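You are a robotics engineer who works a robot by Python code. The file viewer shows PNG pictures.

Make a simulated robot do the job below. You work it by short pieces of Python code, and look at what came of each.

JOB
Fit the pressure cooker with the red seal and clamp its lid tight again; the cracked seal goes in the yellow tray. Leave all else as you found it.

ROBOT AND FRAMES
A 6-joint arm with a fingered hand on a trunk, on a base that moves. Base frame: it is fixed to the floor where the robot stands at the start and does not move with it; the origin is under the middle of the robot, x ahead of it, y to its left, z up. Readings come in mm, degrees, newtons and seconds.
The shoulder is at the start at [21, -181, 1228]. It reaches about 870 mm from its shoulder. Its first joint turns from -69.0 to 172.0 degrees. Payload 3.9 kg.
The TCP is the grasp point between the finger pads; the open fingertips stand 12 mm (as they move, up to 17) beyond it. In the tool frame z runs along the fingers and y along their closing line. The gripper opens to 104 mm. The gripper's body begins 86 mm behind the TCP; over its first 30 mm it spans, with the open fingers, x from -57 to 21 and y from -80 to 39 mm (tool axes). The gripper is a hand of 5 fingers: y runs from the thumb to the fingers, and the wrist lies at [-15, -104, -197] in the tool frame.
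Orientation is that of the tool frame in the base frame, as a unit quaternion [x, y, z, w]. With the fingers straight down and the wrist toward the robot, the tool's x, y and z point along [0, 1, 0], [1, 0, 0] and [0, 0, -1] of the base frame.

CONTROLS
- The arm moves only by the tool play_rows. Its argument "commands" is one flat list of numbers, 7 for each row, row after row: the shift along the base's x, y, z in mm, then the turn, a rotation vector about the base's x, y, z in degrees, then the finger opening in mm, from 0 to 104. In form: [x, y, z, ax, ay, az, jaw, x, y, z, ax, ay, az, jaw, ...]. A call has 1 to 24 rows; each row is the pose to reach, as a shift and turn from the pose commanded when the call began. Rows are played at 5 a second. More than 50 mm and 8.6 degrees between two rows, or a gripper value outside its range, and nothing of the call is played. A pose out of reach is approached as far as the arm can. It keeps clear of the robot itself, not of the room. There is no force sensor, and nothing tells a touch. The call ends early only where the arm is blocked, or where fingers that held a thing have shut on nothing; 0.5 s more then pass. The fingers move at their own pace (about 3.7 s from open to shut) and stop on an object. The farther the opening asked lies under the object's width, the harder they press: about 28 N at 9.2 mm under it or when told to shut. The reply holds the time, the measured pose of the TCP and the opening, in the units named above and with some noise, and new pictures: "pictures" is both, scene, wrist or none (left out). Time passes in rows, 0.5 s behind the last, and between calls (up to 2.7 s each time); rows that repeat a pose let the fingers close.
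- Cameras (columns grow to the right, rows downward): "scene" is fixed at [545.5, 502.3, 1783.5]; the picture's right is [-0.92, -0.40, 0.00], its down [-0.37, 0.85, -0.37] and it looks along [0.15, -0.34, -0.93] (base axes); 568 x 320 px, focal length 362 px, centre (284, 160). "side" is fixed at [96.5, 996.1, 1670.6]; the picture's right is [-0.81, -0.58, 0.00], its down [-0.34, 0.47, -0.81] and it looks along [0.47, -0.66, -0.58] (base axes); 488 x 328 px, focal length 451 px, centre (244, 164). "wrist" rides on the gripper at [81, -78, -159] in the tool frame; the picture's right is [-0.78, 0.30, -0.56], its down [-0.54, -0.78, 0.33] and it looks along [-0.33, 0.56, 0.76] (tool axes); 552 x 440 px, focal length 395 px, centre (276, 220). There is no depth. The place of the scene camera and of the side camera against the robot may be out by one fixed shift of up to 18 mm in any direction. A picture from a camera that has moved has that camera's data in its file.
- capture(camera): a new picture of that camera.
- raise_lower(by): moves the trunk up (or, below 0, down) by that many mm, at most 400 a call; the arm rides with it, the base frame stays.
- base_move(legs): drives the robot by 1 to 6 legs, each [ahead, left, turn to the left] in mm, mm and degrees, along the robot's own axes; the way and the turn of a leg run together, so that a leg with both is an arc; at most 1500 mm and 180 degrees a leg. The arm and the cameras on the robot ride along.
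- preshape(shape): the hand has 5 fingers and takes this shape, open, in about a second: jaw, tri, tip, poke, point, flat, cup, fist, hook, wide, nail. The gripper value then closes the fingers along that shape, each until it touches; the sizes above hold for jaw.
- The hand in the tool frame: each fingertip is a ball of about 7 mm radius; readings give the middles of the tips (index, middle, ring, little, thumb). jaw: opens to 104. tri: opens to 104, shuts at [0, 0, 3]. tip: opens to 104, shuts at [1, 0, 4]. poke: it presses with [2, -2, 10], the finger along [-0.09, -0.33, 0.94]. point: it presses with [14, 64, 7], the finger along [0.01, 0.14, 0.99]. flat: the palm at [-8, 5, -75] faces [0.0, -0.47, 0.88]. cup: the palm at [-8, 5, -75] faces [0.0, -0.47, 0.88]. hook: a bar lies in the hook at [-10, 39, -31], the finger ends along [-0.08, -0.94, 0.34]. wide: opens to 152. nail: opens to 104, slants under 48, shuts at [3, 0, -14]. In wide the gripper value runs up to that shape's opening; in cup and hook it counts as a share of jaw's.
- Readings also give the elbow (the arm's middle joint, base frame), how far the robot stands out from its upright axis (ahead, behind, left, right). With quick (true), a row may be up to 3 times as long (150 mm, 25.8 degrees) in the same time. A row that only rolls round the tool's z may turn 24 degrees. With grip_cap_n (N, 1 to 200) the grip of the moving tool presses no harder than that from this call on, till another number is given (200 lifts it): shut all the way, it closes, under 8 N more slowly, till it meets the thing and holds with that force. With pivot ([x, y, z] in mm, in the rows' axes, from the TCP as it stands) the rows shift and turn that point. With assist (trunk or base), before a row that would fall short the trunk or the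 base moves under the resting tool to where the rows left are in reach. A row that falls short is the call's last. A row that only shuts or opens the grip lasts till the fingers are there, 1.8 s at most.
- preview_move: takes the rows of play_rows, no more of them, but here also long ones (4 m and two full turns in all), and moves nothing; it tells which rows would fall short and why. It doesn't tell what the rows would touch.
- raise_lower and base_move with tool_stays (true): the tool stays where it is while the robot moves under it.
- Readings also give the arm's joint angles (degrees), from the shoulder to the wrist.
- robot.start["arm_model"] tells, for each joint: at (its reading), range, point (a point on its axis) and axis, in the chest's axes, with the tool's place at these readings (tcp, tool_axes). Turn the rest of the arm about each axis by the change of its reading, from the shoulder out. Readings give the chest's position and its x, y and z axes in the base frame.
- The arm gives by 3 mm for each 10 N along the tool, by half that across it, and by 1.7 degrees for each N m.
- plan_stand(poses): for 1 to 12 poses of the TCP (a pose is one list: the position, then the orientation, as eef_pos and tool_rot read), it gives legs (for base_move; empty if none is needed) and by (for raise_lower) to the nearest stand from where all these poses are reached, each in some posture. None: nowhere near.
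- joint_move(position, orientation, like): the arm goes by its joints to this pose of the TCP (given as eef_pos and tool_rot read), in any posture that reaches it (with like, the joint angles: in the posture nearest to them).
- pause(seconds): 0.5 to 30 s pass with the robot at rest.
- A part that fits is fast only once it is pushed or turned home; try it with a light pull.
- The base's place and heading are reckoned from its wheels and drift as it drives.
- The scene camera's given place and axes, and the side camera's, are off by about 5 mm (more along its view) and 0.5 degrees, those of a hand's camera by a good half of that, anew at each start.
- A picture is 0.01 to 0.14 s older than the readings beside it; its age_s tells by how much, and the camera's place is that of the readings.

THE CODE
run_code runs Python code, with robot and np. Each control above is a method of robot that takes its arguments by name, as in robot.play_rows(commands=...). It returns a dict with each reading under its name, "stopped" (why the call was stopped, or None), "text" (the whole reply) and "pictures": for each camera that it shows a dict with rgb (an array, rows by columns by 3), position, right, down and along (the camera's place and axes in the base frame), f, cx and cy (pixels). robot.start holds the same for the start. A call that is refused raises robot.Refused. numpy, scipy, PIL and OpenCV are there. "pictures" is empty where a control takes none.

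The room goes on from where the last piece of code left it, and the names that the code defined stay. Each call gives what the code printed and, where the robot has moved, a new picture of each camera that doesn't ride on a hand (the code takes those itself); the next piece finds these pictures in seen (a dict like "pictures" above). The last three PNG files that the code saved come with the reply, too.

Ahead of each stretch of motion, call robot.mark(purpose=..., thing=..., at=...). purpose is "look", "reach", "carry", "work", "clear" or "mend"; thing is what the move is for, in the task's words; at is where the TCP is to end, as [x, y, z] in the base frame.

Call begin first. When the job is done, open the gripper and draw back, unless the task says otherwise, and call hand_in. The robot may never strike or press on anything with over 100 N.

Request:
begin()

```text
The code runs in /workdir/runs/start0.
time: 0.0
eef_pos: [498.4, -200.2, 1066.3]
tool_rot: [0.707, 0.707, 0.0, -0.001]
opening: 103.6
shape: jaw
fingertips: [[6.2, 57.4, 2.9], [-10.6, 59.0, 3.4], [-28.7, 59.0, -0.4], [-42.7, 57.1, -20.1], [-0.9, -59.8, 2.0]]
joint angles: [42.6, 23.3, 0.0, 114.6, -154.0, 115.5, -169.6]
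elbow: [240.6, -311.2, 1016.1]
trunk travel left (down, up): [-333.0, 124.0]
robot x, y, heading: [-2.5, 0.9, -0.3]
stands out: [575.0, 284.0, 284.0, 381.0]
chest position: [-18.2, -2.2, 1229.0]
chest axes: [[0.9991, 0.0001, -0.0433], [0.0, 1.0, 0.0026], [0.0433, -0.0026, 0.9991]]
at 0 s; pictures: scene, side
```

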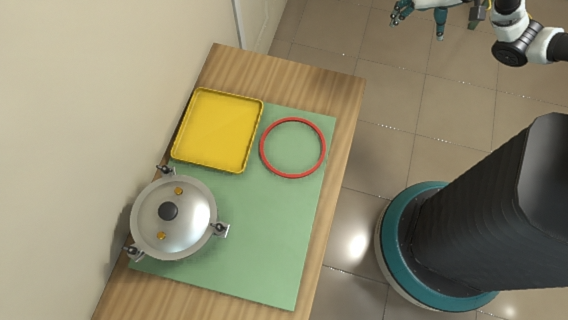

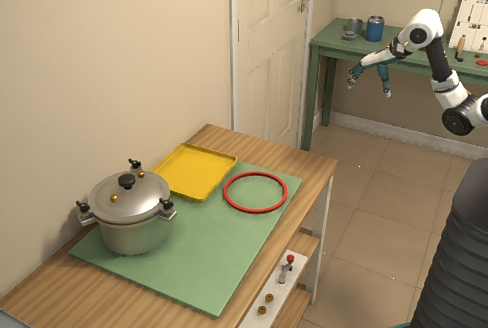

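```python
from PIL import Image
import json
print({k:v for k,v in robot.start.items() if k not in('pictures','text')})
P=robot.start['pictures']
for k,p in P.items():
    print(k,{a:b for a,b in p.items() if a!='rgb'})
def up(p,box,s,name):
    im=Image.fromarray(np.asarray(p['rgb']).astype(np.uint8))
    if box: im=im.crop(box)
    im=im.resize((int(im.width*s),int(im.height*s)),Image.BICUBIC); im.save(name)
up(P['scene'],(110,140,250,280),7,'a.png')
up(P['side'],(60,140,200,270),7,'b.png')
w=robot.capture(camera='wrist')
print(w['text'])
up(w['pictures']['wrist'],None,1.5,'c.png')
```

```text
{'stopped': None, 'time': 0.0, 'eef_pos': [498.4, -200.2, 1066.3], 'tool_rot': [0.707, 0.707, 0.0, -0.001], 'opening': 103.6, 'shape': 'jaw', 'fingertips': [[6.2, 57.4, 2.9], [-10.6, 59.0, 3.4], [-28.7, 59.0, -0.4], [-42.7, 57.1, -20.1], [-0.9, -59.8, 2.0]], 'joint angles': [42.6, 23.3, 0.0, 114.6, -154.0, 115.5, -169.6], 'elbow': [240.6, -311.2, 1016.1], 'trunk travel left (down, up)': [-333.0, 124.0], 'robot x, y, heading': [-2.5, 0.9, -0.3], 'stands out': [575.0, 284.0, 284.0, 381.0], 'chest position': [-18.2, -2.2, 1229.0], 'chest axes': [[0.9991, 0.0001, -0.0433], [0.0, 1.0, 0.0026], [0.0433, -0.0026, 0.9991]], 'arm_model': {'at': [42.61, 23.31, 0.0, 114.56, -154.04, 115.49, -169.55], 'range': [[-66.0, 170.0], [-23.0, 147.0], [0.0, 0.0], [2.0, 144.0], [-164.0, 164.0], [-115.0, 115.0], [-172.0, 172.0]], 'point': [[38.2, -108.4, 1.3], [38.2, -178.1, 1.5], [100.1, -217.6, -65.4], [266.2, -309.6, -201.3], [332.0, -304.2, -124.3], [407.8, -209.2, 53.2], [442.9, -209.3, 10.8]], 'axis': [[-0.0001, -1.0, 0.0026], [-0.7351, -0.0017, -0.678], [0.0, 0.0, 0.0], [-0.2684, -0.9176, 0.2932], [0.4098, 0.1667, 0.8968], [-0.1403, 0.983, -0.1186], [0.6372, -0.002, -0.7707]], 'slides': [False,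 False, False, False, False, False, False], 'tcp': [521.0, -194.7, -139.2], 'tool_axes': [[-0.0006, 1.0, -0.0031], [0.999, 0.0007, 0.0451], [0.0451, -0.0031, -0.999]]}}
scene {'position': array([ 545.5,  502.3, 1783.5]), 'right': array([-0.9168, -0.3994,  0.    ]), 'down': array([-0.3706,  0.8508, -0.3725]), 'along': array([ 0.1488, -0.3415, -0.928 ]), 'f': 361.8, 'cx': 284.0, 'cy': 160.0, 'age_s': 0.06}
wrist {'position': array([ 420. , -121.1, 1223. ]), 'right': array([ 0.297 , -0.7771,  0.555 ]), 'down': array([-0.7765, -0.5348, -0.3333]), 'along': array([ 0.5557, -0.3319, -0.7622]), 'f': 395.0, 'cx': 276.0, 'cy': 220.0, 'age_s': 0.022}
side {'position': array([  96.5,  996.1, 1670.6]), 'right': array([-0.8133, -0.5819,  0.    ]), 'down': array([-0.3393,  0.4742, -0.8124]), 'along': array([ 0.4727, -0.6607, -0.583 ]), 'f': 450.6, 'cx': 244.0, 'cy': 164.0, 'age_s': 0.062}
taken
at 0 s; pictures: a.png, b.png, c.png
```

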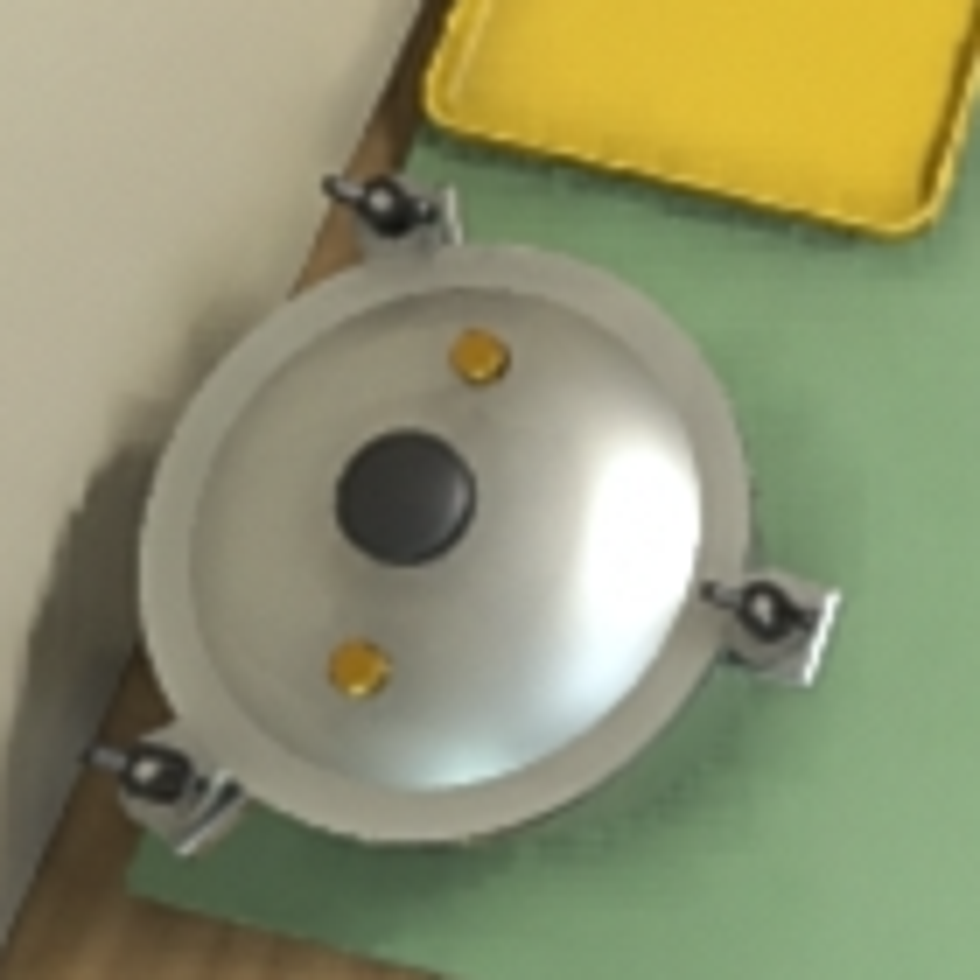

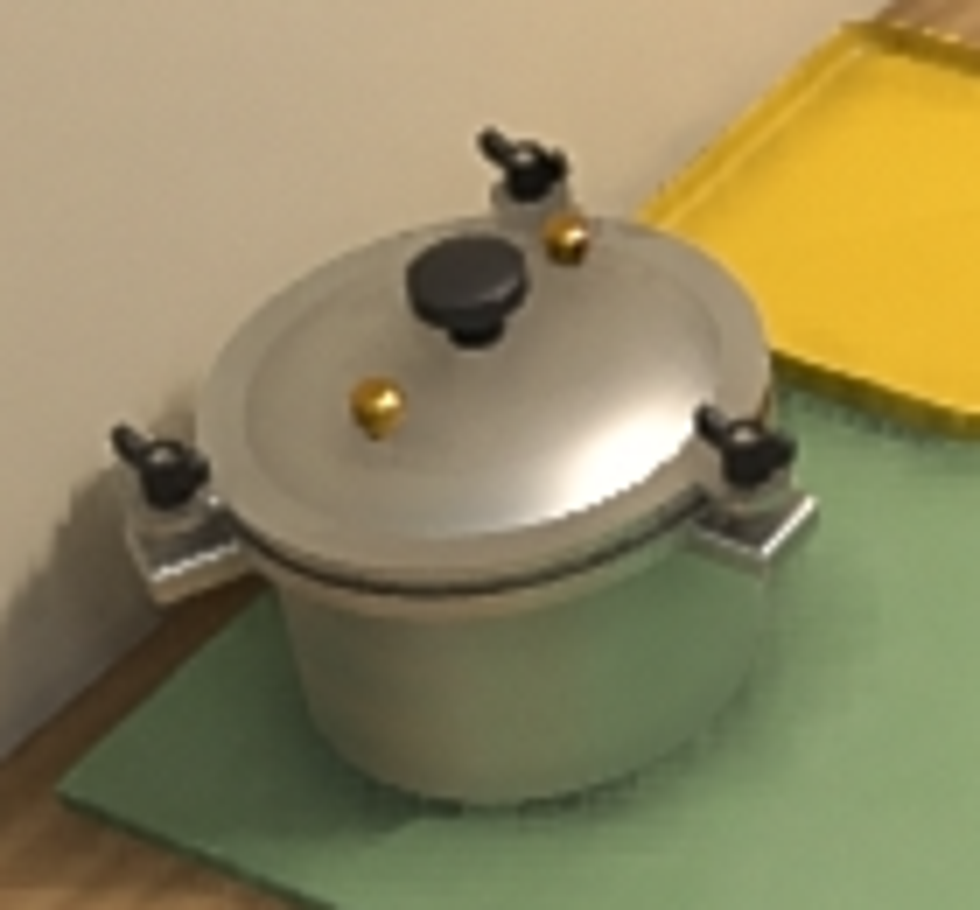

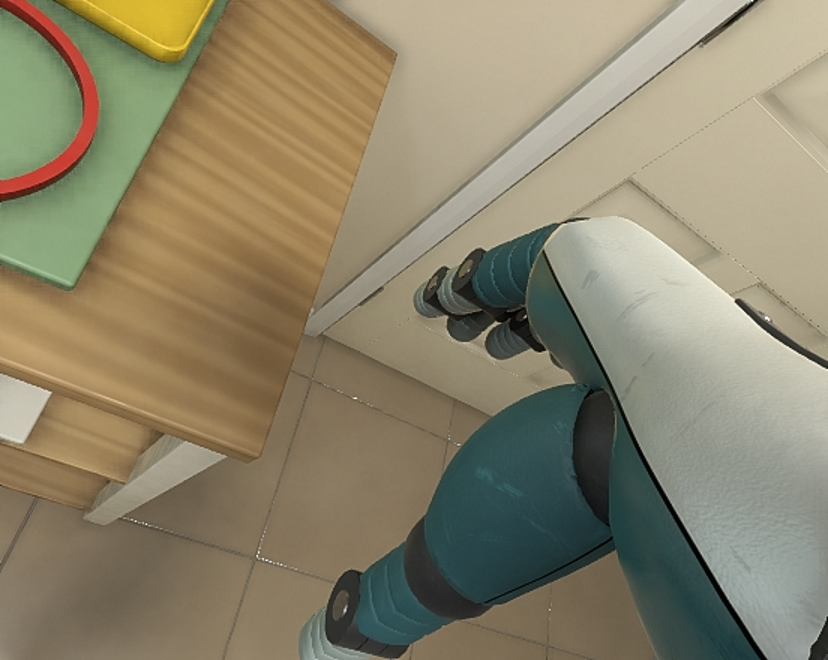

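```python
def avg(cam,n=8):
    ps=[robot.capture(camera=cam)['pictures'][cam] for _ in range(n)]
    p=dict(ps[-1]); p['rgb']=np.mean([np.asarray(q['rgb'],float) for q in ps],0); return p
def ray(p,u,v):
    d=np.array(p['along'])+np.array(p['right'])*(u-p['cx'])/p['f']+np.array(p['down'])*(v-p['cy'])/p['f']
    return np.array(p['position'],float),d/np.linalg.norm(d)
def onz(p,u,v,z):
    o,d=ray(p,u,v); return o+d*(z-o[2])/d[2]
def proj(p,X):
    d=np.array(X,float)-p['position']; z=d@p['along']
    return np.stack([p['cx']+p['f']*(d@p['right'])/z,p['cy']+p['f']*(d@p['down'])/z],-1)
def tri(*obs):
    A=np.zeros((3,3));b=np.zeros(3);R=[ray(*o) for o in obs]
    for o,d in R:
        M=np.eye(3)-np.outer(d,d);A+=M;b+=M@o
    X=np.linalg.solve(A,b)
    return X.round(1),[round(np.linalg.norm(np.cross(X-o,d)),1) for o,d in R]
S0=avg('scene');D0=avg('side');W0=avg('wrist',3)
sa=lambda x,y:(S0,110+x/7,140+y/7)
sb=lambda x,y:(D0,60+x/7,140+y/7)
for n,a,b in [('knob',(405,495),(467,272)),('nutA',(767,607),(745,437)),('nutB',(385,200),(527,155)),('nutC',(150,772),(165,455)),('br1',(478,355),(567,240)),('br2',(358,668),(377,405))]:
    print(n,tri(sa(*a),sb(*b)))
print('mat corners',tri((S0,295,310),(D0,219,316)),tri((S0,336,118),(D0,302,180)),tri((S0,336,118),(D0,302,180),(W0,72/1.5,289/1.5)),tri((S0,128.5,267),(D0,68.5,253)))
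print('table',tri((S0,366,78),(D0,339,161)),tri((S0,366,78),(D0,339,161),(W0,260/1.5,458/1.5)),tri((S0,214,43),(D0,207,123.5)),tri((S0,214,43),(D0,207,123.5),(W0,397/1.5,54/1.5)))
up(S0,None,2.5,'a.png');up(D0,None,2.5,'b.png');up(D0,(70,150,185,235),10,'c.png')
print(robot.capture(camera='scene')['text'])
```

```text
knob (array([873. , 424.9, 966. ]), [np.float64(1.6), np.float64(1.6)])
nutA (array([755. , 406.8, 933.1]), [np.float64(2.0), np.float64(2.0)])
nutB (array([947.5, 331. , 933.4]), [np.float64(1.7), np.float64(1.7)])
nutC (array([914.7, 535.7, 934.6]), [np.float64(1.2), np.float64(1.2)])
br1 (array([884.3, 369.2, 941.6]), [np.float64(1.1), np.float64(1.1)])
br2 (array([866.3, 479.2, 942.8]), [np.float64(1.0), np.float64(1.0)])
mat corners (array([517. , 503.4, 772.7]), [np.float64(2.8), np.float64(2.8)]) (array([617.1, -63.5, 771.9]), [np.float64(4.1), np.float64(4.1)]) (array([612.2, -57.9, 776.2]), [np.float64(5.8), np.float64(5.7), np.float64(7.2)]) (array([969.4, 583.2, 770.7]), [np.float64(1.6), np.float64(1.6)])
table (array([ 578.3, -260. ,  750.7]), [np.float64(3.1), np.float64(3.1)]) (array([ 571.5, -241. ,  766. ]), [np.float64(9.3), np.float64(3.4), np.float64(7.6)]) (array([1114.9, -180.7,  757.2]), [np.float64(3.6), np.float64(3.6)]) (array([1106.8, -171.2,  761.6]), [np.float64(7.6), np.float64(4.2), np.float64(8.9)])
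taken
at 0 s; pictures: a.png, b.png, c.png
```

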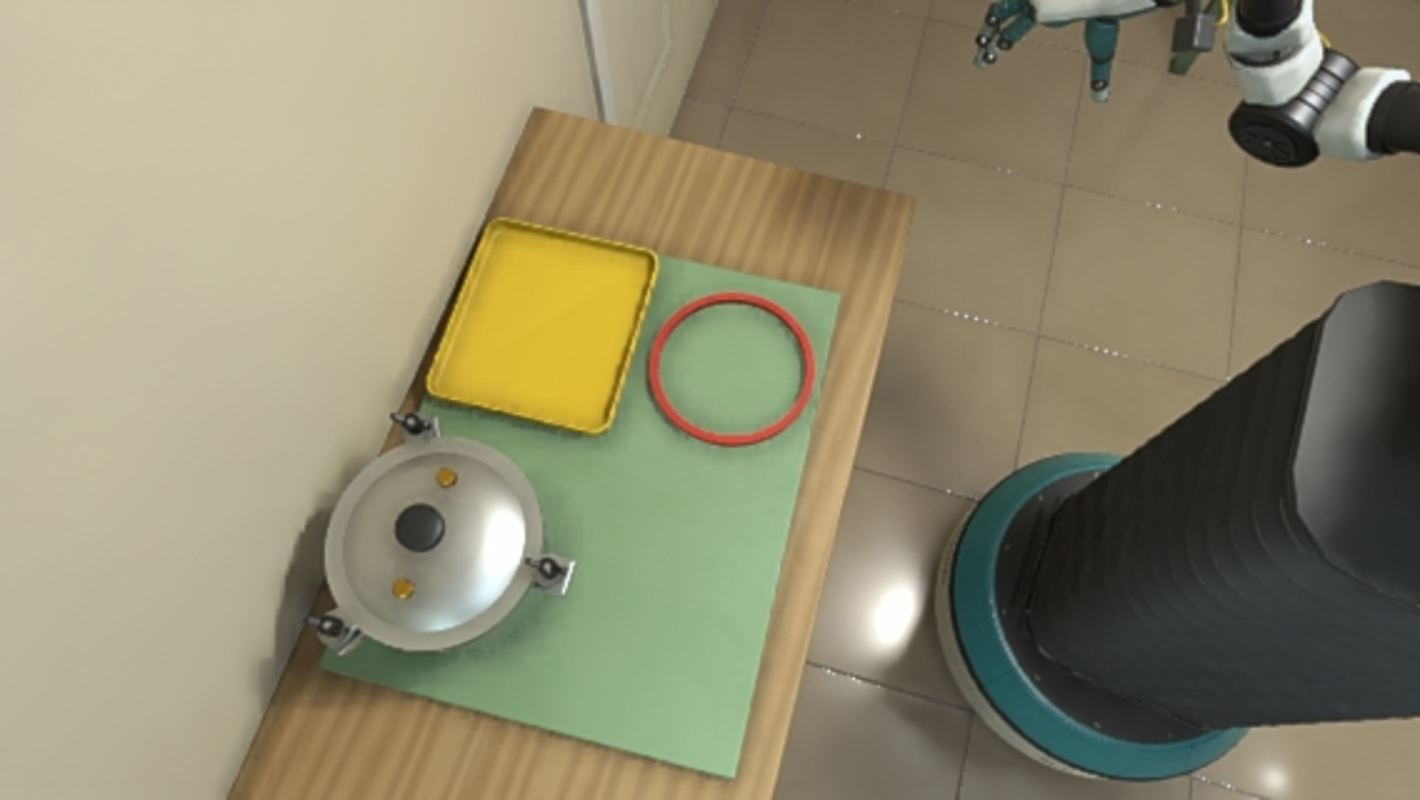

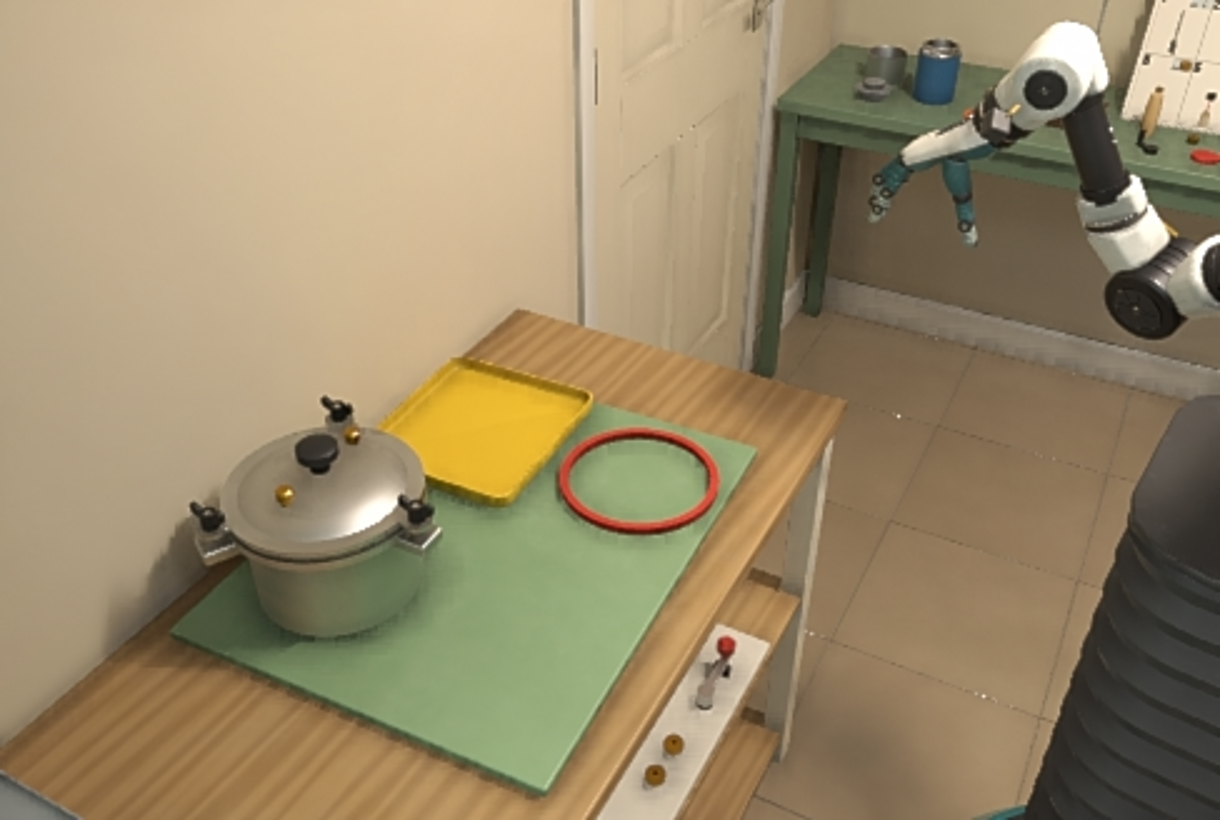

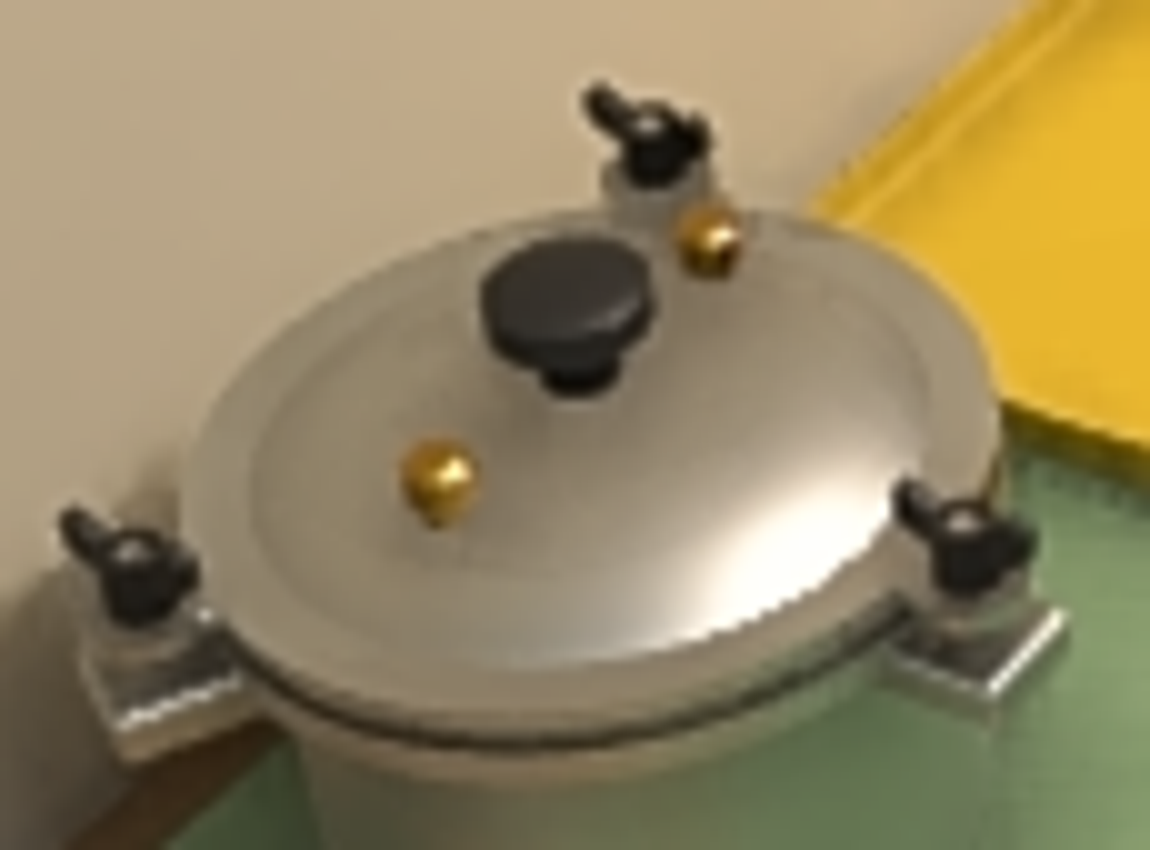

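```python
from scipy.spatial.transform import Rotation as Rot
from scipy.optimize import least_squares
AM=robot.start['arm_model']
q0=np.array(AM['at']);JP=np.array(AM['point']);JA=np.array(AM['axis']);JR=np.array(AM['range'])
def fk(q):
    p=np.array(AM['tcp'],float);R=np.array(AM['tool_axes']).T
    for i in [6,5,4,3,1,0]:
        r=Rot.from_rotvec(JA[i]/np.linalg.norm(JA[i])*np.radians(q[i]-q0[i])).as_matrix()
        p=JP[i]+r@(p-JP[i]);R=r@R
    return p,R
Rdown=np.array([[0,1,0],[1,0,0],[0,0,-1.]]).T
def Rz(a): return Rot.from_euler('z',a,degrees=True).as_matrix()
def Rtool(yaw,pitch=0,roll=0):
    # pitch>0: fingers point forward (wrist goes back and down)
    return Rz(yaw)@Rot.from_euler('y',-pitch,degrees=True).as_matrix()@Rot.from_euler('x',roll,degrees=True).as_matrix()@Rdown
def quat(R): return Rot.from_matrix(R).as_quat().tolist()
for e in [2,10,20,40,60]:
    q=q0.copy();q[3]=e;p,R=fk(q);print(e,np.linalg.norm(p+R@[-15,-104,-197]-JP[1]))
A=np.array([755,407,930.]);B=np.array([947.5,331,930]);C=np.array([914.7,535.7,930])
for n,X in zip('ABC',(A,B,C)):
    for ys in ([10],[-20,10,40],[10,55,100],[-35,10,55,100],[-80,10,100],[100,145,190]):
        r=robot.plan_stand(poses=[list(X)+quat(Rtool(y)) for y in ys])
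        print(n,ys,r['text'].replace('\n',' | '))
```

```text
2 637.3518500217668
10 637.2723293113862
20 632.851134468913
40 609.7771885322513
60 568.3937077667972
A [10] legs: [[150.0, 150.0, 0.0], [0.0, 0.0, 30.0]] | by: -100.0
A [-20, 10, 40] legs: [[150.0, 300.0, 0.0], [0.0, 0.0, 30.0]] | by: 0.0
A [10, 55, 100] legs: [[150.0, 300.0, 0.0], [0.0, 0.0, 30.0]] | by: -100.0
A [-35, 10, 55, 100] legs: [[150.0, 300.0, 0.0], [0.0, 0.0, 30.0]] | by: -100.0
A [-80, 10, 100] legs: [[75.0, 225.0, 0.0], [0.0, 0.0, 60.0]] | by: -200.0
A [100, 145, 190] legs: [[225.0, 150.0, 0.0], [0.0, 0.0, 60.0]] | by: -200.0
B [10] legs: [[225.0, 150.0, 0.0], [0.0, 0.0, 60.0]] | by: 0.0
B [-20, 10, 40] legs: [[225.0, 150.0, 0.0], [0.0, 0.0, 60.0]] | by: -100.0
B [10, 55, 100] legs: [[225.0, 150.0, 0.0], [0.0, 0.0, 60.0]] | by: -200.0
B [-35, 10, 55, 100] legs: [[225.0, 150.0, 0.0], [0.0, 0.0, 60.0]] | by: -200.0
B [-80, 10, 100] legs: [[225.0, 150.0, 0.0], [0.0, 0.0, 60.0]] | by: -200.0
B [100, 145, 190] legs: None | by: None
C [10] legs: [[150.0, 375.0, 0.0], [0.0, 0.0, 60.0]] | by: -100.0
C [-20, 10, 40] legs: [[150.0, 375.0, 0.0], [0.0, 0.0, 60.0]] | by: -200.0
C [10, 55, 100] legs: None | by: None
C [-35, 10, 55, 100] legs: None | by: None
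C [-80, 10, 100] legs: None | by: None
C [100, 145, 190] legs: None | by: None
at 0 s; pictures: scene, side
```

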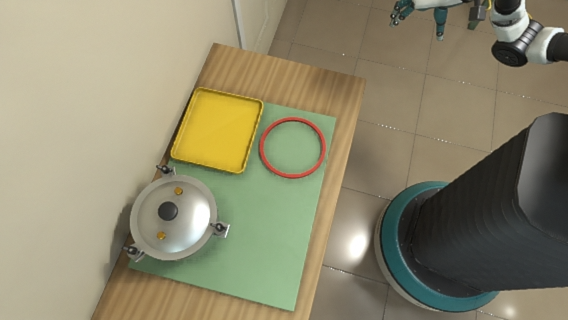

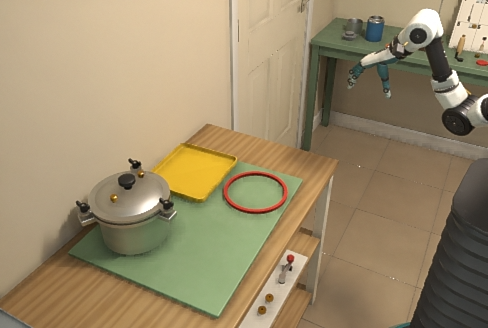

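```python
IDX=[0,1,3,4,5,6]
JAn=np.array([a/np.linalg.norm(a) if np.linalg.norm(a)>0 else a for a in JA])
def rod(a,t):
    K=np.array([[0,-a[2],a[1]],[a[2],0,-a[0]],[-a[1],a[0],0]]);return np.eye(3)+np.sin(t)*K+(1-np.cos(t))*K@K
TCP0=np.array(AM['tcp'],float);TR0=np.array(AM['tool_axes']).T
def fkj(q):
    R=np.eye(3);t=np.zeros(3);ax=[];pt=[]
    for i in IDX:
        ax.append(R@JAn[i]);pt.append(R@JP[i]+t)
        r=rod(JAn[i],np.radians(q[i]-q0[i]));t=t+R@(JP[i]-r@JP[i]);R=R@r
    p=R@TCP0+t;ax=np.array(ax);pt=np.array(pt)
    return p,R@TR0,np.vstack([np.cross(ax,p-pt).T,ax.T*200]),pt
def ik(p,R,qi,ch):
    cp,cR=ch;pl=cR.T@(np.array(p)-cp);Rl=cR.T@R;q=np.array(qi,float)
    for it in range(40):
        a,b,J,pt=fkj(q);e=np.r_[pl-a,200*Rot.from_matrix(Rl@b.T).as_rotvec()]
        if np.linalg.norm(e)<0.5:break
        d=np.degrees(J.T@np.linalg.solve(J@J.T+25*np.eye(6),e));m=np.abs(d).max()
        if m>20:d*=20/m
        q[IDX]+=d;q[3]=max(q[3],8)
    marg=np.min(np.minimum(q-JR[:,0],JR[:,1]-q)[IDX])
    return q,np.linalg.norm(e),marg
cR0=np.array(robot.start['chest axes']).T
def chest(x,y,h,dz): return np.array([x,y,1229+dz])+Rz(h)@[-16,-3,0],Rz(h)@cR0
nT=np.array([np.cos(np.radians(10)),np.sin(np.radians(10)),0]);tT=np.array([-nT[1],nT[0],0])
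qa=np.array([60,40,0,60,-140,80,-150.]);qb=qa+[0,0,0,0,180,-160,180]
def yawrange(X,ch,qi,pitch=0):
    ok=[]
    qc,e,m=ik(X,Rtool(30,pitch),qi,ch)
    for sg in(1,-1):
        q=qc.copy()
        for k in range(0,14):
            y=30+sg*10*k;q,e,m=ik(X,Rtool(y,pitch),q,ch)
            if e<1 and m>1:ok.append(y)
    return (min(ok),max(ok)) if ok else None
RING=onz(S0,292.5,147.5,778);TRAY=onz(S0,218,130,778);print(RING,TRAY)
LP=np.array([660,330,840.])
for h in(50,70,90):
  for t in(100,200,300):
    for dz in(0,-100,-200):
        b=nT*205+tT*t;ch=chest(b[0],b[1],h,dz)
        print(h,t,dz,b[:2].round(),[yawrange(X,ch,qa) for X in(A,B,C,RING,TRAY,LP)],'\n         flip',[yawrange(X,ch,qb) for X in(A,B,C,RING,TRAY,LP)])
```

```text
[699.39657434  84.46925518 778.        ] [934.16988848 122.13178439 778.        ]
50 100 0 [185. 134.] [(40, 40), None, None, None, (-10, 10), (40, 50)] 
         flip [(-50, 130), (-40, 80), None, (-60, 120), (-70, 80), (-50, 140)]
50 100 -100 [185. 134.] [(40, 40), None, None, (-100, -20), (-20, 20), (40, 50)] 
         flip [(-30, 110), (-40, 80), None, (-30, 160), (-90, 100), (-30, 130)]
50 100 -200 [185. 134.] [None, None, None, (-100, -50), (-30, 20), (40, 60)] 
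         flip [None, (-40, 80), None, None, (-100, 100), (80, 110)]
50 200 0 [167. 233.] [(20, 40), (10, 10), None, (-100, -40), (-30, 10), (20, 60)] 
         flip [(-40, 130), (-60, 80), (0, 60), (-70, 130), (-70, 60), (-50, 150)]
50 200 -100 [167. 233.] [(20, 40), (10, 10), None, (-100, -100), (-40, 10), (10, 60)] 
         flip [(10, 110), (-60, 80), (-10, 60), None, (-90, 80), (-10, 150)]
50 200 -200 [167. 233.] [(40, 40), None, None, None, (-80, -20), (20, 40)] 
         flip [(80, 90), (-60, 80), (0, 60), None, (-90, 60), (110, 140)]
50 300 0 [150. 331.] [(-10, 50), (-10, 10), None, None, (-50, -10), (-100, 20)] 
         flip [(-30, 130), (-70, 70), (-30, 70), (130, 160), (-70, 40), (-40, 160)]
50 300 -100 [150. 331.] [(0, 40), (-10, 10), None, None, (-60, -20), (-100, -10)] 
         flip [(10, 120), (-70, 80), (-40, 80), None, (-90, 60), (150, 160)]
50 300 -200 [150. 331.] [(20, 40), (0, 0), None, None, (-60, -40), (-100, -20)] 
         flip [(30, 110), (-70, 70), (-30, 70), None, (-90, -50), (-60, 160)]
70 100 0 [185. 134.] [(10, 60), (-10, 30), None, None, (-80, -20), (10, 50)] 
         flip [(-10, 150), (-70, 100), (0, 70), None, (-90, 80), (-20, 160)]
70 100 -100 [185. 134.] [(10, 50), (-10, 30), None, None, (-80, -60), (10, 20)] 
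         flip [(30, 140), (-70, 100), (-10, 80), None, (-90, 110), (-20, 160)]
70 100 -200 [185. 134.] [(30, 60), (0, 30), None, None, (-80, -80), (10, 10)] 
         flip [(50, 130), (-70, 100), (0, 70), None, None, (160, 160)]
70 200 0 [167. 233.] [(-20, 0), (-60, -10), (20, 30), None, (-90, -40), (-100, -10)] 
         flip [(-90, 160), (-70, -20), (-40, 90), None, None, (-20, -10)]
70 200 -100 [167. 233.] [(-100, -10), (-40, -20), (20, 30), None, (-100, -90), (-100, -40)] 
         flip [(-90, 160), (-90, 90), (-40, 90), None, (-100, -90), None]
70 200 -200 [167. 233.] [(-100, -10), (-30, -10), None, None, None, (-100, -50)] 
         flip [(-100, 140), (-20, 90), (-40, 90), None, None, None]
70 300 0 [150. 331.] [(-60, -60), (-70, -50), (-10, 30), None, None, None] 
         flip [None, (-80, 90), (-60, 100), None, (30, 30), None]
70 300 -100 [150. 331.] [(-100, -80), (-90, -60), (-10, 30), None, (-100, -90), None] 
         flip [None, (-60, -60), (-70, 100), None, None, None]
70 300 -200 [150. 331.] [None, (-50, -50), (0, 30), None, None, None] 
         flip [None, None, (-60, 100), None, None, None]
90 100 0 [185. 134.] [(-50, -50), (-70, -60), (0, 40), None, (-100, -80), (-100, -50)] 
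         flip [None, (-80, -70), (-30, 90), None, None, None]
90 100 -100 [185. 134.] [(-100, -70), (-70, -70), (0, 40), None, None, None] 
         flip [None, None, (-40, 100), None, None, None]
90 100 -200 [185. 134.] [None, (-80, -60), (10, 30), None, None, None] 
         flip [None, (110, 110), (-30, 90), None, None, None]
90 200 0 [167. 233.] [None, (-100, -90), (-40, -20), None, None, None] 
         flip [None, None, (-50, 100), None, (-100, -90), None]
90 200 -100 [167. 233.] [None, (-100, -100), (-40, -20), None, None, None] 
         flip [None, None, (-70, 110), None, None, None]
90 200 -200 [167. 233.] [None, None, (-60, -20), None, None, None] 
         flip [None, None, (-70, 100), None, None, None]
90 300 0 [150. 331.] [None, (-100, -100), (-70, -60), None, None, None] 
         flip [None, None, (-80, -60), None, None, None]
90 300 -100 [150. 331.] [None, None, None, None, None, None] 
         flip [None, None, (-90, -90), None, None, None]
90 300 -200 [150. 331.] [None, None, (-80, -60), None, None, None] 
         flip [None, (80, 80), None, None, None, None]
at 0 s; pictures: none, as the robot has not moved
```

```python
for uv in[(672,132),(716,8)]:
    X=onz(S0,uv[0]/2.5,uv[1]/2.5,0);print('scene floor line',X,X@nT)
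for uv in[(325,335),(480,410),(307,333)]:
    X=onz(W0,uv[0]/1.5,uv[1]/1.5,0);print('wrist floor line',X,X@nT)
for uv in[(397,54),(260,458),(0,365),(310,0)]:
    X=onz(W0,uv[0]/1.5,uv[1]/1.5,762);print('wrist table',X,X@nT)
for uv in[(536,107),(230,797),(915,197),(773,797)]:
    X=onz(S0,uv[0]/2.5,uv[1]/2.5,762);print('scene table',X,X@nT)
st=robot.start;R=Rot.from_quat(st['tool_rot']).as_matrix()
tips=np.array(st['eef_pos'])+np.array(st['fingertips'])@R.T
from PIL import ImageDraw
def ov(p,box,s,name,pts=[],lines=[]):
    im=Image.fromarray(np.clip(np.asarray(p['rgb']),0,255).astype(np.uint8))
    if box is None: box=(0,0,im.width,im.height)
    box=tuple(int(b) for b in box)
    im=im.crop(box);im=im.resize((int(im.width*s),int(im.height*s)),Image.BICUBIC);d=ImageDraw.Draw(im)
    f=lambda X:tuple((proj(p,X)-box[:2])*s)
    for X in pts:
        u,v=f(X);d.line([u-5,v,u+5,v],fill='red');d.line([u,v-5,u,v+5],fill='red')
    for L in lines:
        d.line([f(X) for X in L],fill='cyan')
    if name: im.save(name)
    return im
ov(S0,(375,0,465,55),12,'a.png',tips);ov(D0,(330,50,410,110),12,'b.png',tips);ov(W0,(170,130,420,440),3,'c.png',tips)
```

```text
scene floor line [1193.6185549  -755.89714369    0.        ] 1044.2246454971328
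scene floor line [ 1251.23874604 -1156.29241663     0.        ] 1031.441546972532
wrist floor line [1147.32266072 -437.79037142    0.        ] 1053.8707512847782
wrist floor line [1214.03580482 -926.18257802    0.        ] 1034.7619561585807
wrist floor line [1125.01754776 -396.05538053    0.        ] 1039.1517082250898
wrist table [1092.69475531 -165.86399731  762.        ] 1047.2922858337467
wrist table [ 566.41211153 -236.74582554  762.        ] 516.6965576618196
wrist table [539.14599575 -50.35701202 762.        ] 522.2107532529081
wrist table [1060.25238052  -51.08248173  762.        ] 1035.274384625853
scene table [1108.82203316 -181.29240479  762.        ] 1060.4954392475843
scene table [987.85344249 730.5437642  762.        ] 1099.7033223601074
scene table [ 574.76024928 -251.32943552  762.        ] 522.3854511432485
scene table [472.76485971 506.1476255  762.        ] 553.4741119918256
at 0 s; pictures: a.png, b.png, c.png
```

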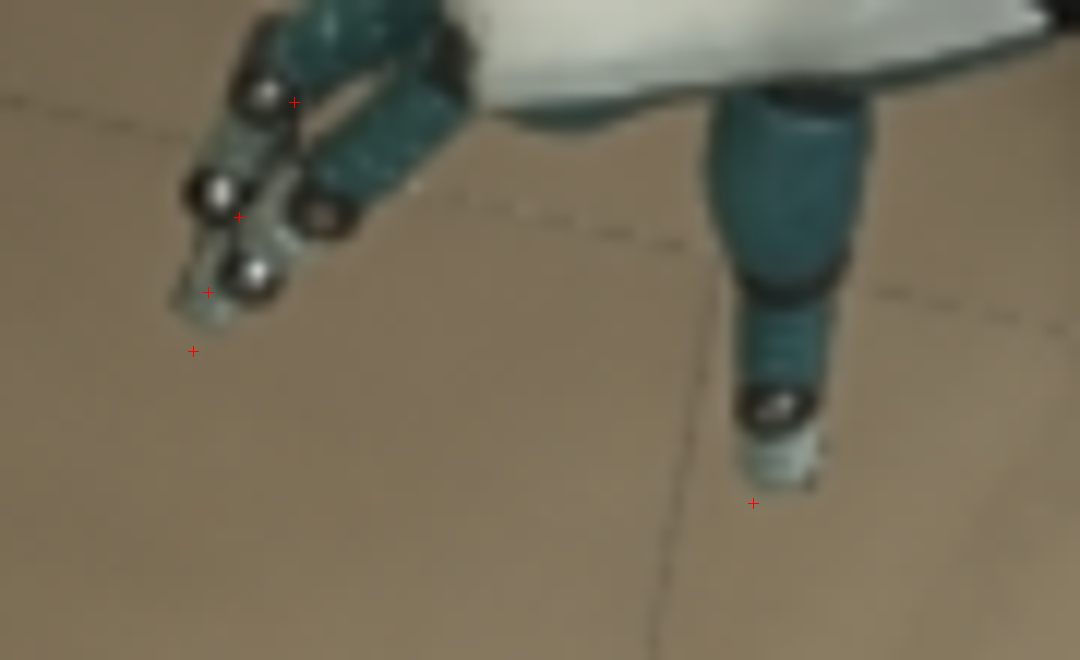

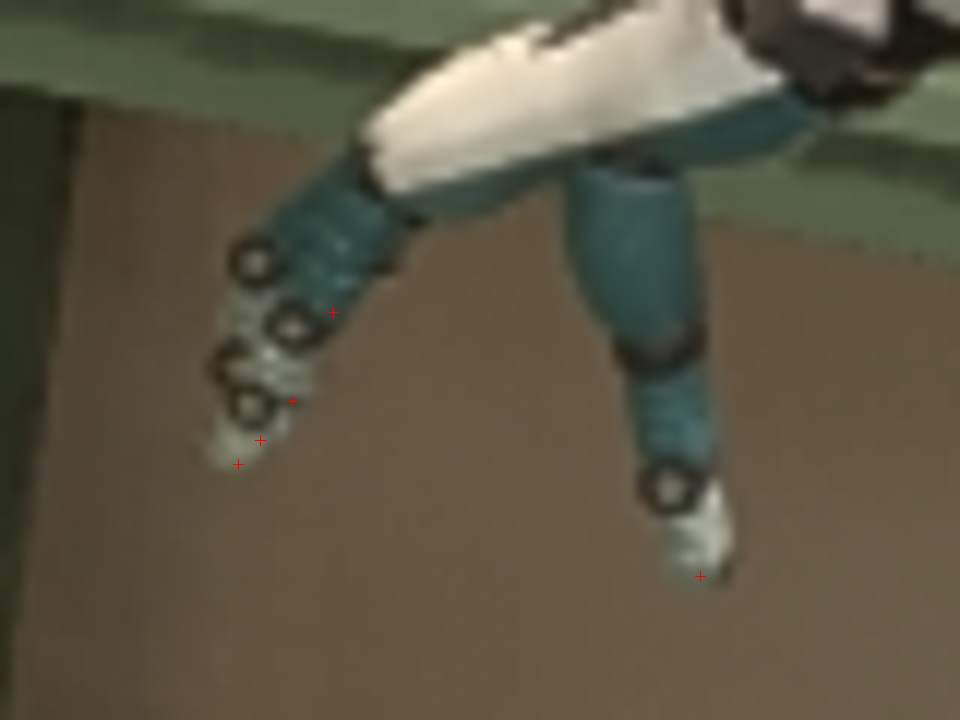

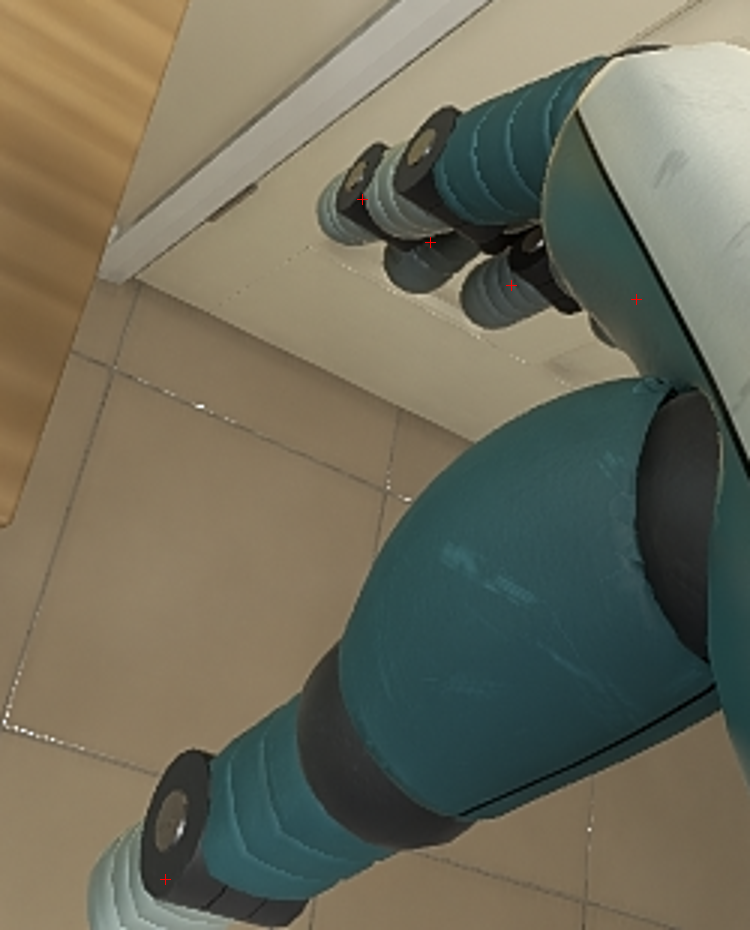

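```python
nT=np.array([np.cos(np.radians(7.6)),np.sin(np.radians(7.6)),0]);tT=np.array([-nT[1],nT[0],0])
seeds=[np.array(s,float) for s in([60,40,0,60,40,-80,30],[30,60,0,80,60,-90,0],[0,70,0,90,80,-80,0],[50,80,0,40,60,-60,0],[-20,50,0,110,60,-90,-30],[70,20,0,40,20,-70,0])]
def ikm(X,R,ch,sg=-1):
    best=None
    for s in seeds:
        s=s.copy()
        if sg>0:s[4]-=180;s[5]*=-1;s[6]-=180
        q,e,m=ik(X,R,s,ch);q=(q+180)%360-180;m=np.min(np.minimum(q-JR[:,0],JR[:,1]-q)[IDX])
        if e<1 and q[5]*sg>0 and(best is None or m>best[2]):best=(q,e,m)
        if best is not None and best[2]>0:break
    return best
def yr(X,ch,y0=40,pitch=0):
    b=ikm(X,Rtool(y0,pitch),ch)
    if b is None:return None
    ok=[]
    for sg in(1,-1):
        q=b[0].copy()
        for k in range(0,15):
            y=y0+sg*10*k;q,e,m=ik(X,Rtool(y,pitch),q,ch)
            if e>1:break
            if m>1:ok.append(y)
    ok=sorted(set(ok));out=[]
    for y in ok:
        if out and y-out[-1][1]==10:out[-1][1]=y
        else:out.append([y,y])
    return out
sh=np.array([0,10,0]);K=np.array([873,425,960.])
for h in(45,55,65):
  for t in(200,260,320):
    for dz in(0,-70):
        b=nT*220+tT*t;ch=chest(b[0],b[1],h,dz)
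        print(h,t,dz,b[:2].round(),*[(n,yr(X+sh,ch)) for n,X in zip(('A','B','C','K','ring','tray','mat'),(A,B,C,K,RING+[-30,-83,0],TRAY+[-30,-83,0],LP))])
```

```text
45 200 0 [192. 227.] ('A', [[-50, 120]]) ('B', [[-60, 80]]) ('C', [[10, 60]]) ('K', [[-60, 110]]) ('ring', None) ('tray', [[-100, 80]]) ('mat', [[-60, 140]])
45 200 -70 [192. 227.] ('A', [[-30, 110]]) ('B', [[-60, 90]]) ('C', [[0, 60]]) ('K', [[-60, 110]]) ('ring', None) ('tray', None) ('mat', [[-40, 130]])
45 260 0 [184. 287.] ('A', [[-40, 120]]) ('B', [[-70, 90]]) ('C', [[-20, 70]]) ('K', [[-80, 120]]) ('ring', None) ('tray', [[-100, 60]]) ('mat', [[-50, 150]])
45 260 -70 [184. 287.] ('A', [[-20, 120]]) ('B', [[-70, 90]]) ('C', [[-20, 80]]) ('K', [[-60, 120]]) ('ring', None) ('tray', None) ('mat', [[-30, 60]])
45 320 0 [176. 346.] ('A', [[-30, 130]]) ('B', [[-70, 80]]) ('C', [[-40, 80]]) ('K', [[-70, 120]]) ('ring', None) ('tray', [[-90, 50]]) ('mat', [[-50, 40]])
45 320 -70 [176. 346.] ('A', [[10, 120]]) ('B', [[-80, 90]]) ('C', [[-40, 90]]) ('K', [[-50, 110]]) ('ring', None) ('tray', [[40, 60]]) ('mat', None)
55 200 0 [192. 227.] ('A', [[-30, 140]]) ('B', [[-70, 100]]) ('C', [[-20, 80]]) ('K', [[-80, 130]]) ('ring', None) ('tray', [[40, 40]]) ('mat', [[-40, 160]])
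55 200 -70 [192. 227.] ('A', [[10, 130]]) ('B', [[-80, 100]]) ('C', [[-20, 80]]) ('K', [[-40, 120]]) ('ring', None) ('tray', None) ('mat', [[-20, 40]])
55 260 0 [184. 287.] ('A', [[-10, 50]]) ('B', [[-80, 100]]) ('C', [[-40, 90]]) ('K', [[-50, 130]]) ('ring', None) ('tray', [[50, 70]]) ('mat', None)
55 260 -70 [184. 287.] ('A', None) ('B', [[-90, 100]]) ('C', [[-40, 90]]) ('K', [[-30, 110]]) ('ring', None) ('tray', None) ('mat', None)
55 320 0 [176. 346.] ('A', None) ('B', [[-70, 90]]) ('C', [[-50, 100]]) ('K', [[-40, 120]]) ('ring', None) ('tray', [[40, 50]]) ('mat', None)
55 320 -70 [176. 346.] ('A', None) ('B', None) ('C', [[-60, 100]]) ('K', [[-10, 110]]) ('ring', None) ('tray', None) ('mat', None)
65 200 0 [192. 227.] ('A', None) ('B', None) ('C', [[-30, 90]]) ('K', [[-30, 130]]) ('ring', None) ('tray', None) ('mat', None)
65 200 -70 [192. 227.] ('A', None) ('B', None) ('C', [[-40, 100]]) ('K', [[-10, 120]]) ('ring', None) ('tray', None) ('mat', None)
65 260 0 [184. 287.] ('A', None) ('B', None) ('C', [[-50, 100]]) ('K', None) ('ring', None) ('tray', []) ('mat', None)
65 260 -70 [184. 287.] ('A', None) ('B', None) ('C', [[-60, 100]]) ('K', None) ('ring', None) ('tray', None) ('mat', None)
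65 320 0 [176. 346.] ('A', None) ('B', None) ('C', [[-70, 110]]) ('K', None) ('ring', []) ('tray', []) ('mat', None)
65 320 -70 [176. 346.] ('A', None) ('B', None) ('C', [[-70, 110]]) ('K', None) ('ring', None) ('tray', None) ('mat', None)
at 0 s; pictures: none, as the robot has not moved
```

```python
for n,a,b in[('A',(708,592),(805,622)),('B',(330,185),(430,210)),('C',(90,757),(200,787))]:
    d=onz(*sa(*a),935)-onz(*sa(*b),935);print(n,np.degrees(np.arctan2(d[1],d[0])),np.linalg.norm(d))
for h in(42,47,52):
  for t in(280,330,380):
    for dz in(70,0):
        b=nT*228+tT*t;ch=chest(b[0],b[1],h,dz)
        print(h,t,dz,b[:2].round(),*[(n,yr(X+sh,ch)) for n,X in zip(('A','B','C','mat'),(A,B,C,np.array([640,480,785.])))])
```

```text
A 6.6367627182898605 34.79672325282285
B 9.04946920242051 38.16849661403628
C 9.164237590656542 38.835475181490494
42 280 70 [189. 308.] ('A', [[-60, 130]]) ('B', [[-60, 80]]) ('C', [[-10, 70]]) ('mat', [[-100, 170]])
42 280 0 [189. 308.] ('A', [[-40, 120]]) ('B', [[-70, 90]]) ('C', [[-20, 80]]) ('mat', [[-70, -60], [20, 140]])
42 330 70 [182. 357.] ('A', [[-60, 130]]) ('B', [[-70, 80]]) ('C', [[-30, 70]]) ('mat', [[-90, 160]])
42 330 0 [182. 357.] ('A', [[-40, 130]]) ('B', [[-80, 80]]) ('C', [[-40, 80]]) ('mat', [[-70, 140]])
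42 380 70 [176. 407.] ('A', [[-50, 130]]) ('B', [[-70, 70]]) ('C', [[-40, 80]]) ('mat', [[-90, 150]])
42 380 0 [176. 407.] ('A', [[-30, 130]]) ('B', [[-80, 80]]) ('C', [[-50, 90]]) ('mat', [[-70, 140]])
47 280 70 [189. 308.] ('A', [[-50, 140]]) ('B', [[-70, 80]]) ('C', [[-20, 70]]) ('mat', [[-90, 170]])
47 280 0 [189. 308.] ('A', [[-30, 130]]) ('B', [[-80, 90]]) ('C', [[-30, 80]]) ('mat', [[-70, 140]])
47 330 70 [182. 357.] ('A', [[-50, 140]]) ('B', [[-70, 80]]) ('C', [[-40, 80]]) ('mat', [[-80, 160]])
47 330 0 [182. 357.] ('A', [[-20, 140]]) ('B', [[-80, 90]]) ('C', [[-50, 90]]) ('mat', [[-60, 150]])
47 380 70 [176. 407.] ('A', [[-40, 40]]) ('B', [[-80, 80]]) ('C', [[-50, 90]]) ('mat', [[-80, 160]])
47 380 0 [176. 407.] ('A', None) ('B', [[-90, 80]]) ('C', [[-60, 90]]) ('mat', [[-60, 150]])
52 280 70 [189. 308.] ('A', [[-40, 140]]) ('B', [[-80, 90]]) ('C', [[-30, 80]]) ('mat', [[-80, 170]])
52 280 0 [189. 308.] ('A', [[-20, 140]]) ('B', [[-80, 100]]) ('C', [[-40, 90]]) ('mat', [[-60, 150]])
52 330 70 [182. 357.] ('A', [[-40, 40]]) ('B', [[-80, 90]]) ('C', [[-50, 90]]) ('mat', [[-80, 160]])
52 330 0 [182. 357.] ('A', None) ('B', [[-90, 90]]) ('C', [[-60, 100]]) ('mat', [[-60, 150]])
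52 380 70 [176. 407.] ('A', None) ('B', [[-90, 80]]) ('C', [[-60, 90]]) ('mat', [[-70, 170]])
52 380 0 [176. 407.] ('A', None) ('B', None) ('C', [[-70, 100]]) ('mat', [[-60, 160]])
at 0 s; pictures: none, as the robot has not moved
```

```python
robot.mark(purpose='reach',thing='wing nuts of the pressure cooker',at=[665,585,1066])
r=robot.base_move(legs=[[175,366,0],[0,0,46]])
print(r['text']);last=r
```

```text
time: 4.8
eef_pos: [668.3, 593.7, 1065.5]
tool_rot: [0.374, 0.927, 0.0, -0.001]
opening: 103.6
shape: jaw
fingertips: [[6.2, 57.4, 2.9], [-10.6, 59.0, 3.4], [-28.7, 59.0, -0.4], [-42.7, 57.1, -20.1], [-0.9, -59.8, 2.0]]
joint angles: [42.7, 23.4, 0.0, 114.4, -153.9, 115.5, -169.5]
elbow: [568.7, 329.8, 1018.5]
trunk travel left (down, up): [-333.0, 124.0]
robot x, y, heading: [177.9, 371.7, 45.9]
stands out: [575.0, 310.0, 291.0, 382.0]
chest position: [167.4, 360.1, 1229.8]
chest axes: [[0.694, 0.7187, -0.0431], [-0.7193, 0.6947, 0.0027], [0.0319, 0.0292, 0.9991]]
at 5 s; pictures: scene, side
```

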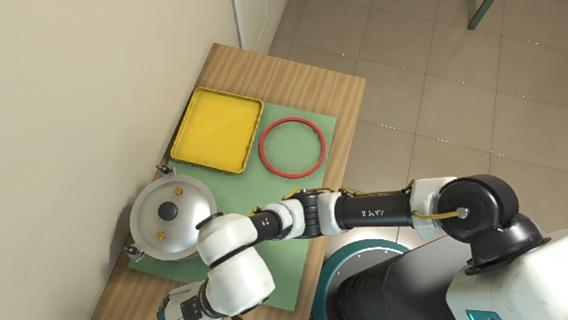

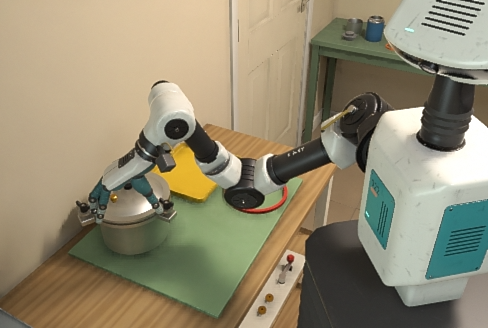

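```python
W1=avg('wrist',4);up(W1,None,2.5,'a.png')
def CH(r=None):
    r=r or last
    return np.array(r['chest position']),np.array(r['chest axes']).T
qn=np.array(last['joint angles'])
for tgt,yaw in[((750,420,1030),-30),((750,420,1030),10),((750,420,1030),50),((750,420,1030),100)]:
    b=ikm(np.array(tgt,float),Rtool(yaw),CH());print(tgt,yaw,b)
    if b:print(np.array([CH()[0]+CH()[1]@fkj(qn+(b[0]-qn)*s)[0] for s in np.linspace(0,1,7)]).round().tolist())
```

```text
(750, 420, 1030) -30 (array([-27.44179699, 147.38268518,   0.        , 129.39445904,
        78.1879135 , -57.45914969, 145.7893058 ]), np.float64(0.4906981237338351), np.float64(-0.382685181834745))
[[665.0, 595.0, 1068.0], [613.0, 596.0, 1099.0], [573.0, 574.0, 1198.0], [627.0, 570.0, 1266.0], [708.0, 573.0, 1220.0], [750.0, 535.0, 1113.0], [750.0, 420.0, 1030.0]]
(750, 420, 1030) 10 (array([-15.92537543, 110.16237029,   0.        , 134.27542873,
        49.55747364, -64.89954669, 102.18411204]), np.float64(0.426990138148869), np.float64(9.724571274512073))
[[665.0, 595.0, 1068.0], [604.0, 623.0, 1112.0], [551.0, 602.0, 1220.0], [601.0, 572.0, 1310.0], [707.0, 559.0, 1282.0], [766.0, 522.0, 1156.0], [750.0, 420.0, 1030.0]]
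(750, 420, 1030) 50 None
(750, 420, 1030) 100 (array([ 18.69775497,  72.34030042,   0.        , 110.49723255,
        98.66692696, -79.74306095, -31.03982679]), np.float64(0.13645230876960388), np.float64(33.50276744741382))
[[665.0, 595.0, 1068.0], [574.0, 647.0, 1161.0], [541.0, 591.0, 1336.0], [683.0, 504.0, 1454.0], [880.0, 474.0, 1377.0], [911.0, 472.0, 1163.0], [750.0, 420.0, 1030.0]]
at 5 s; pictures: a.png
```

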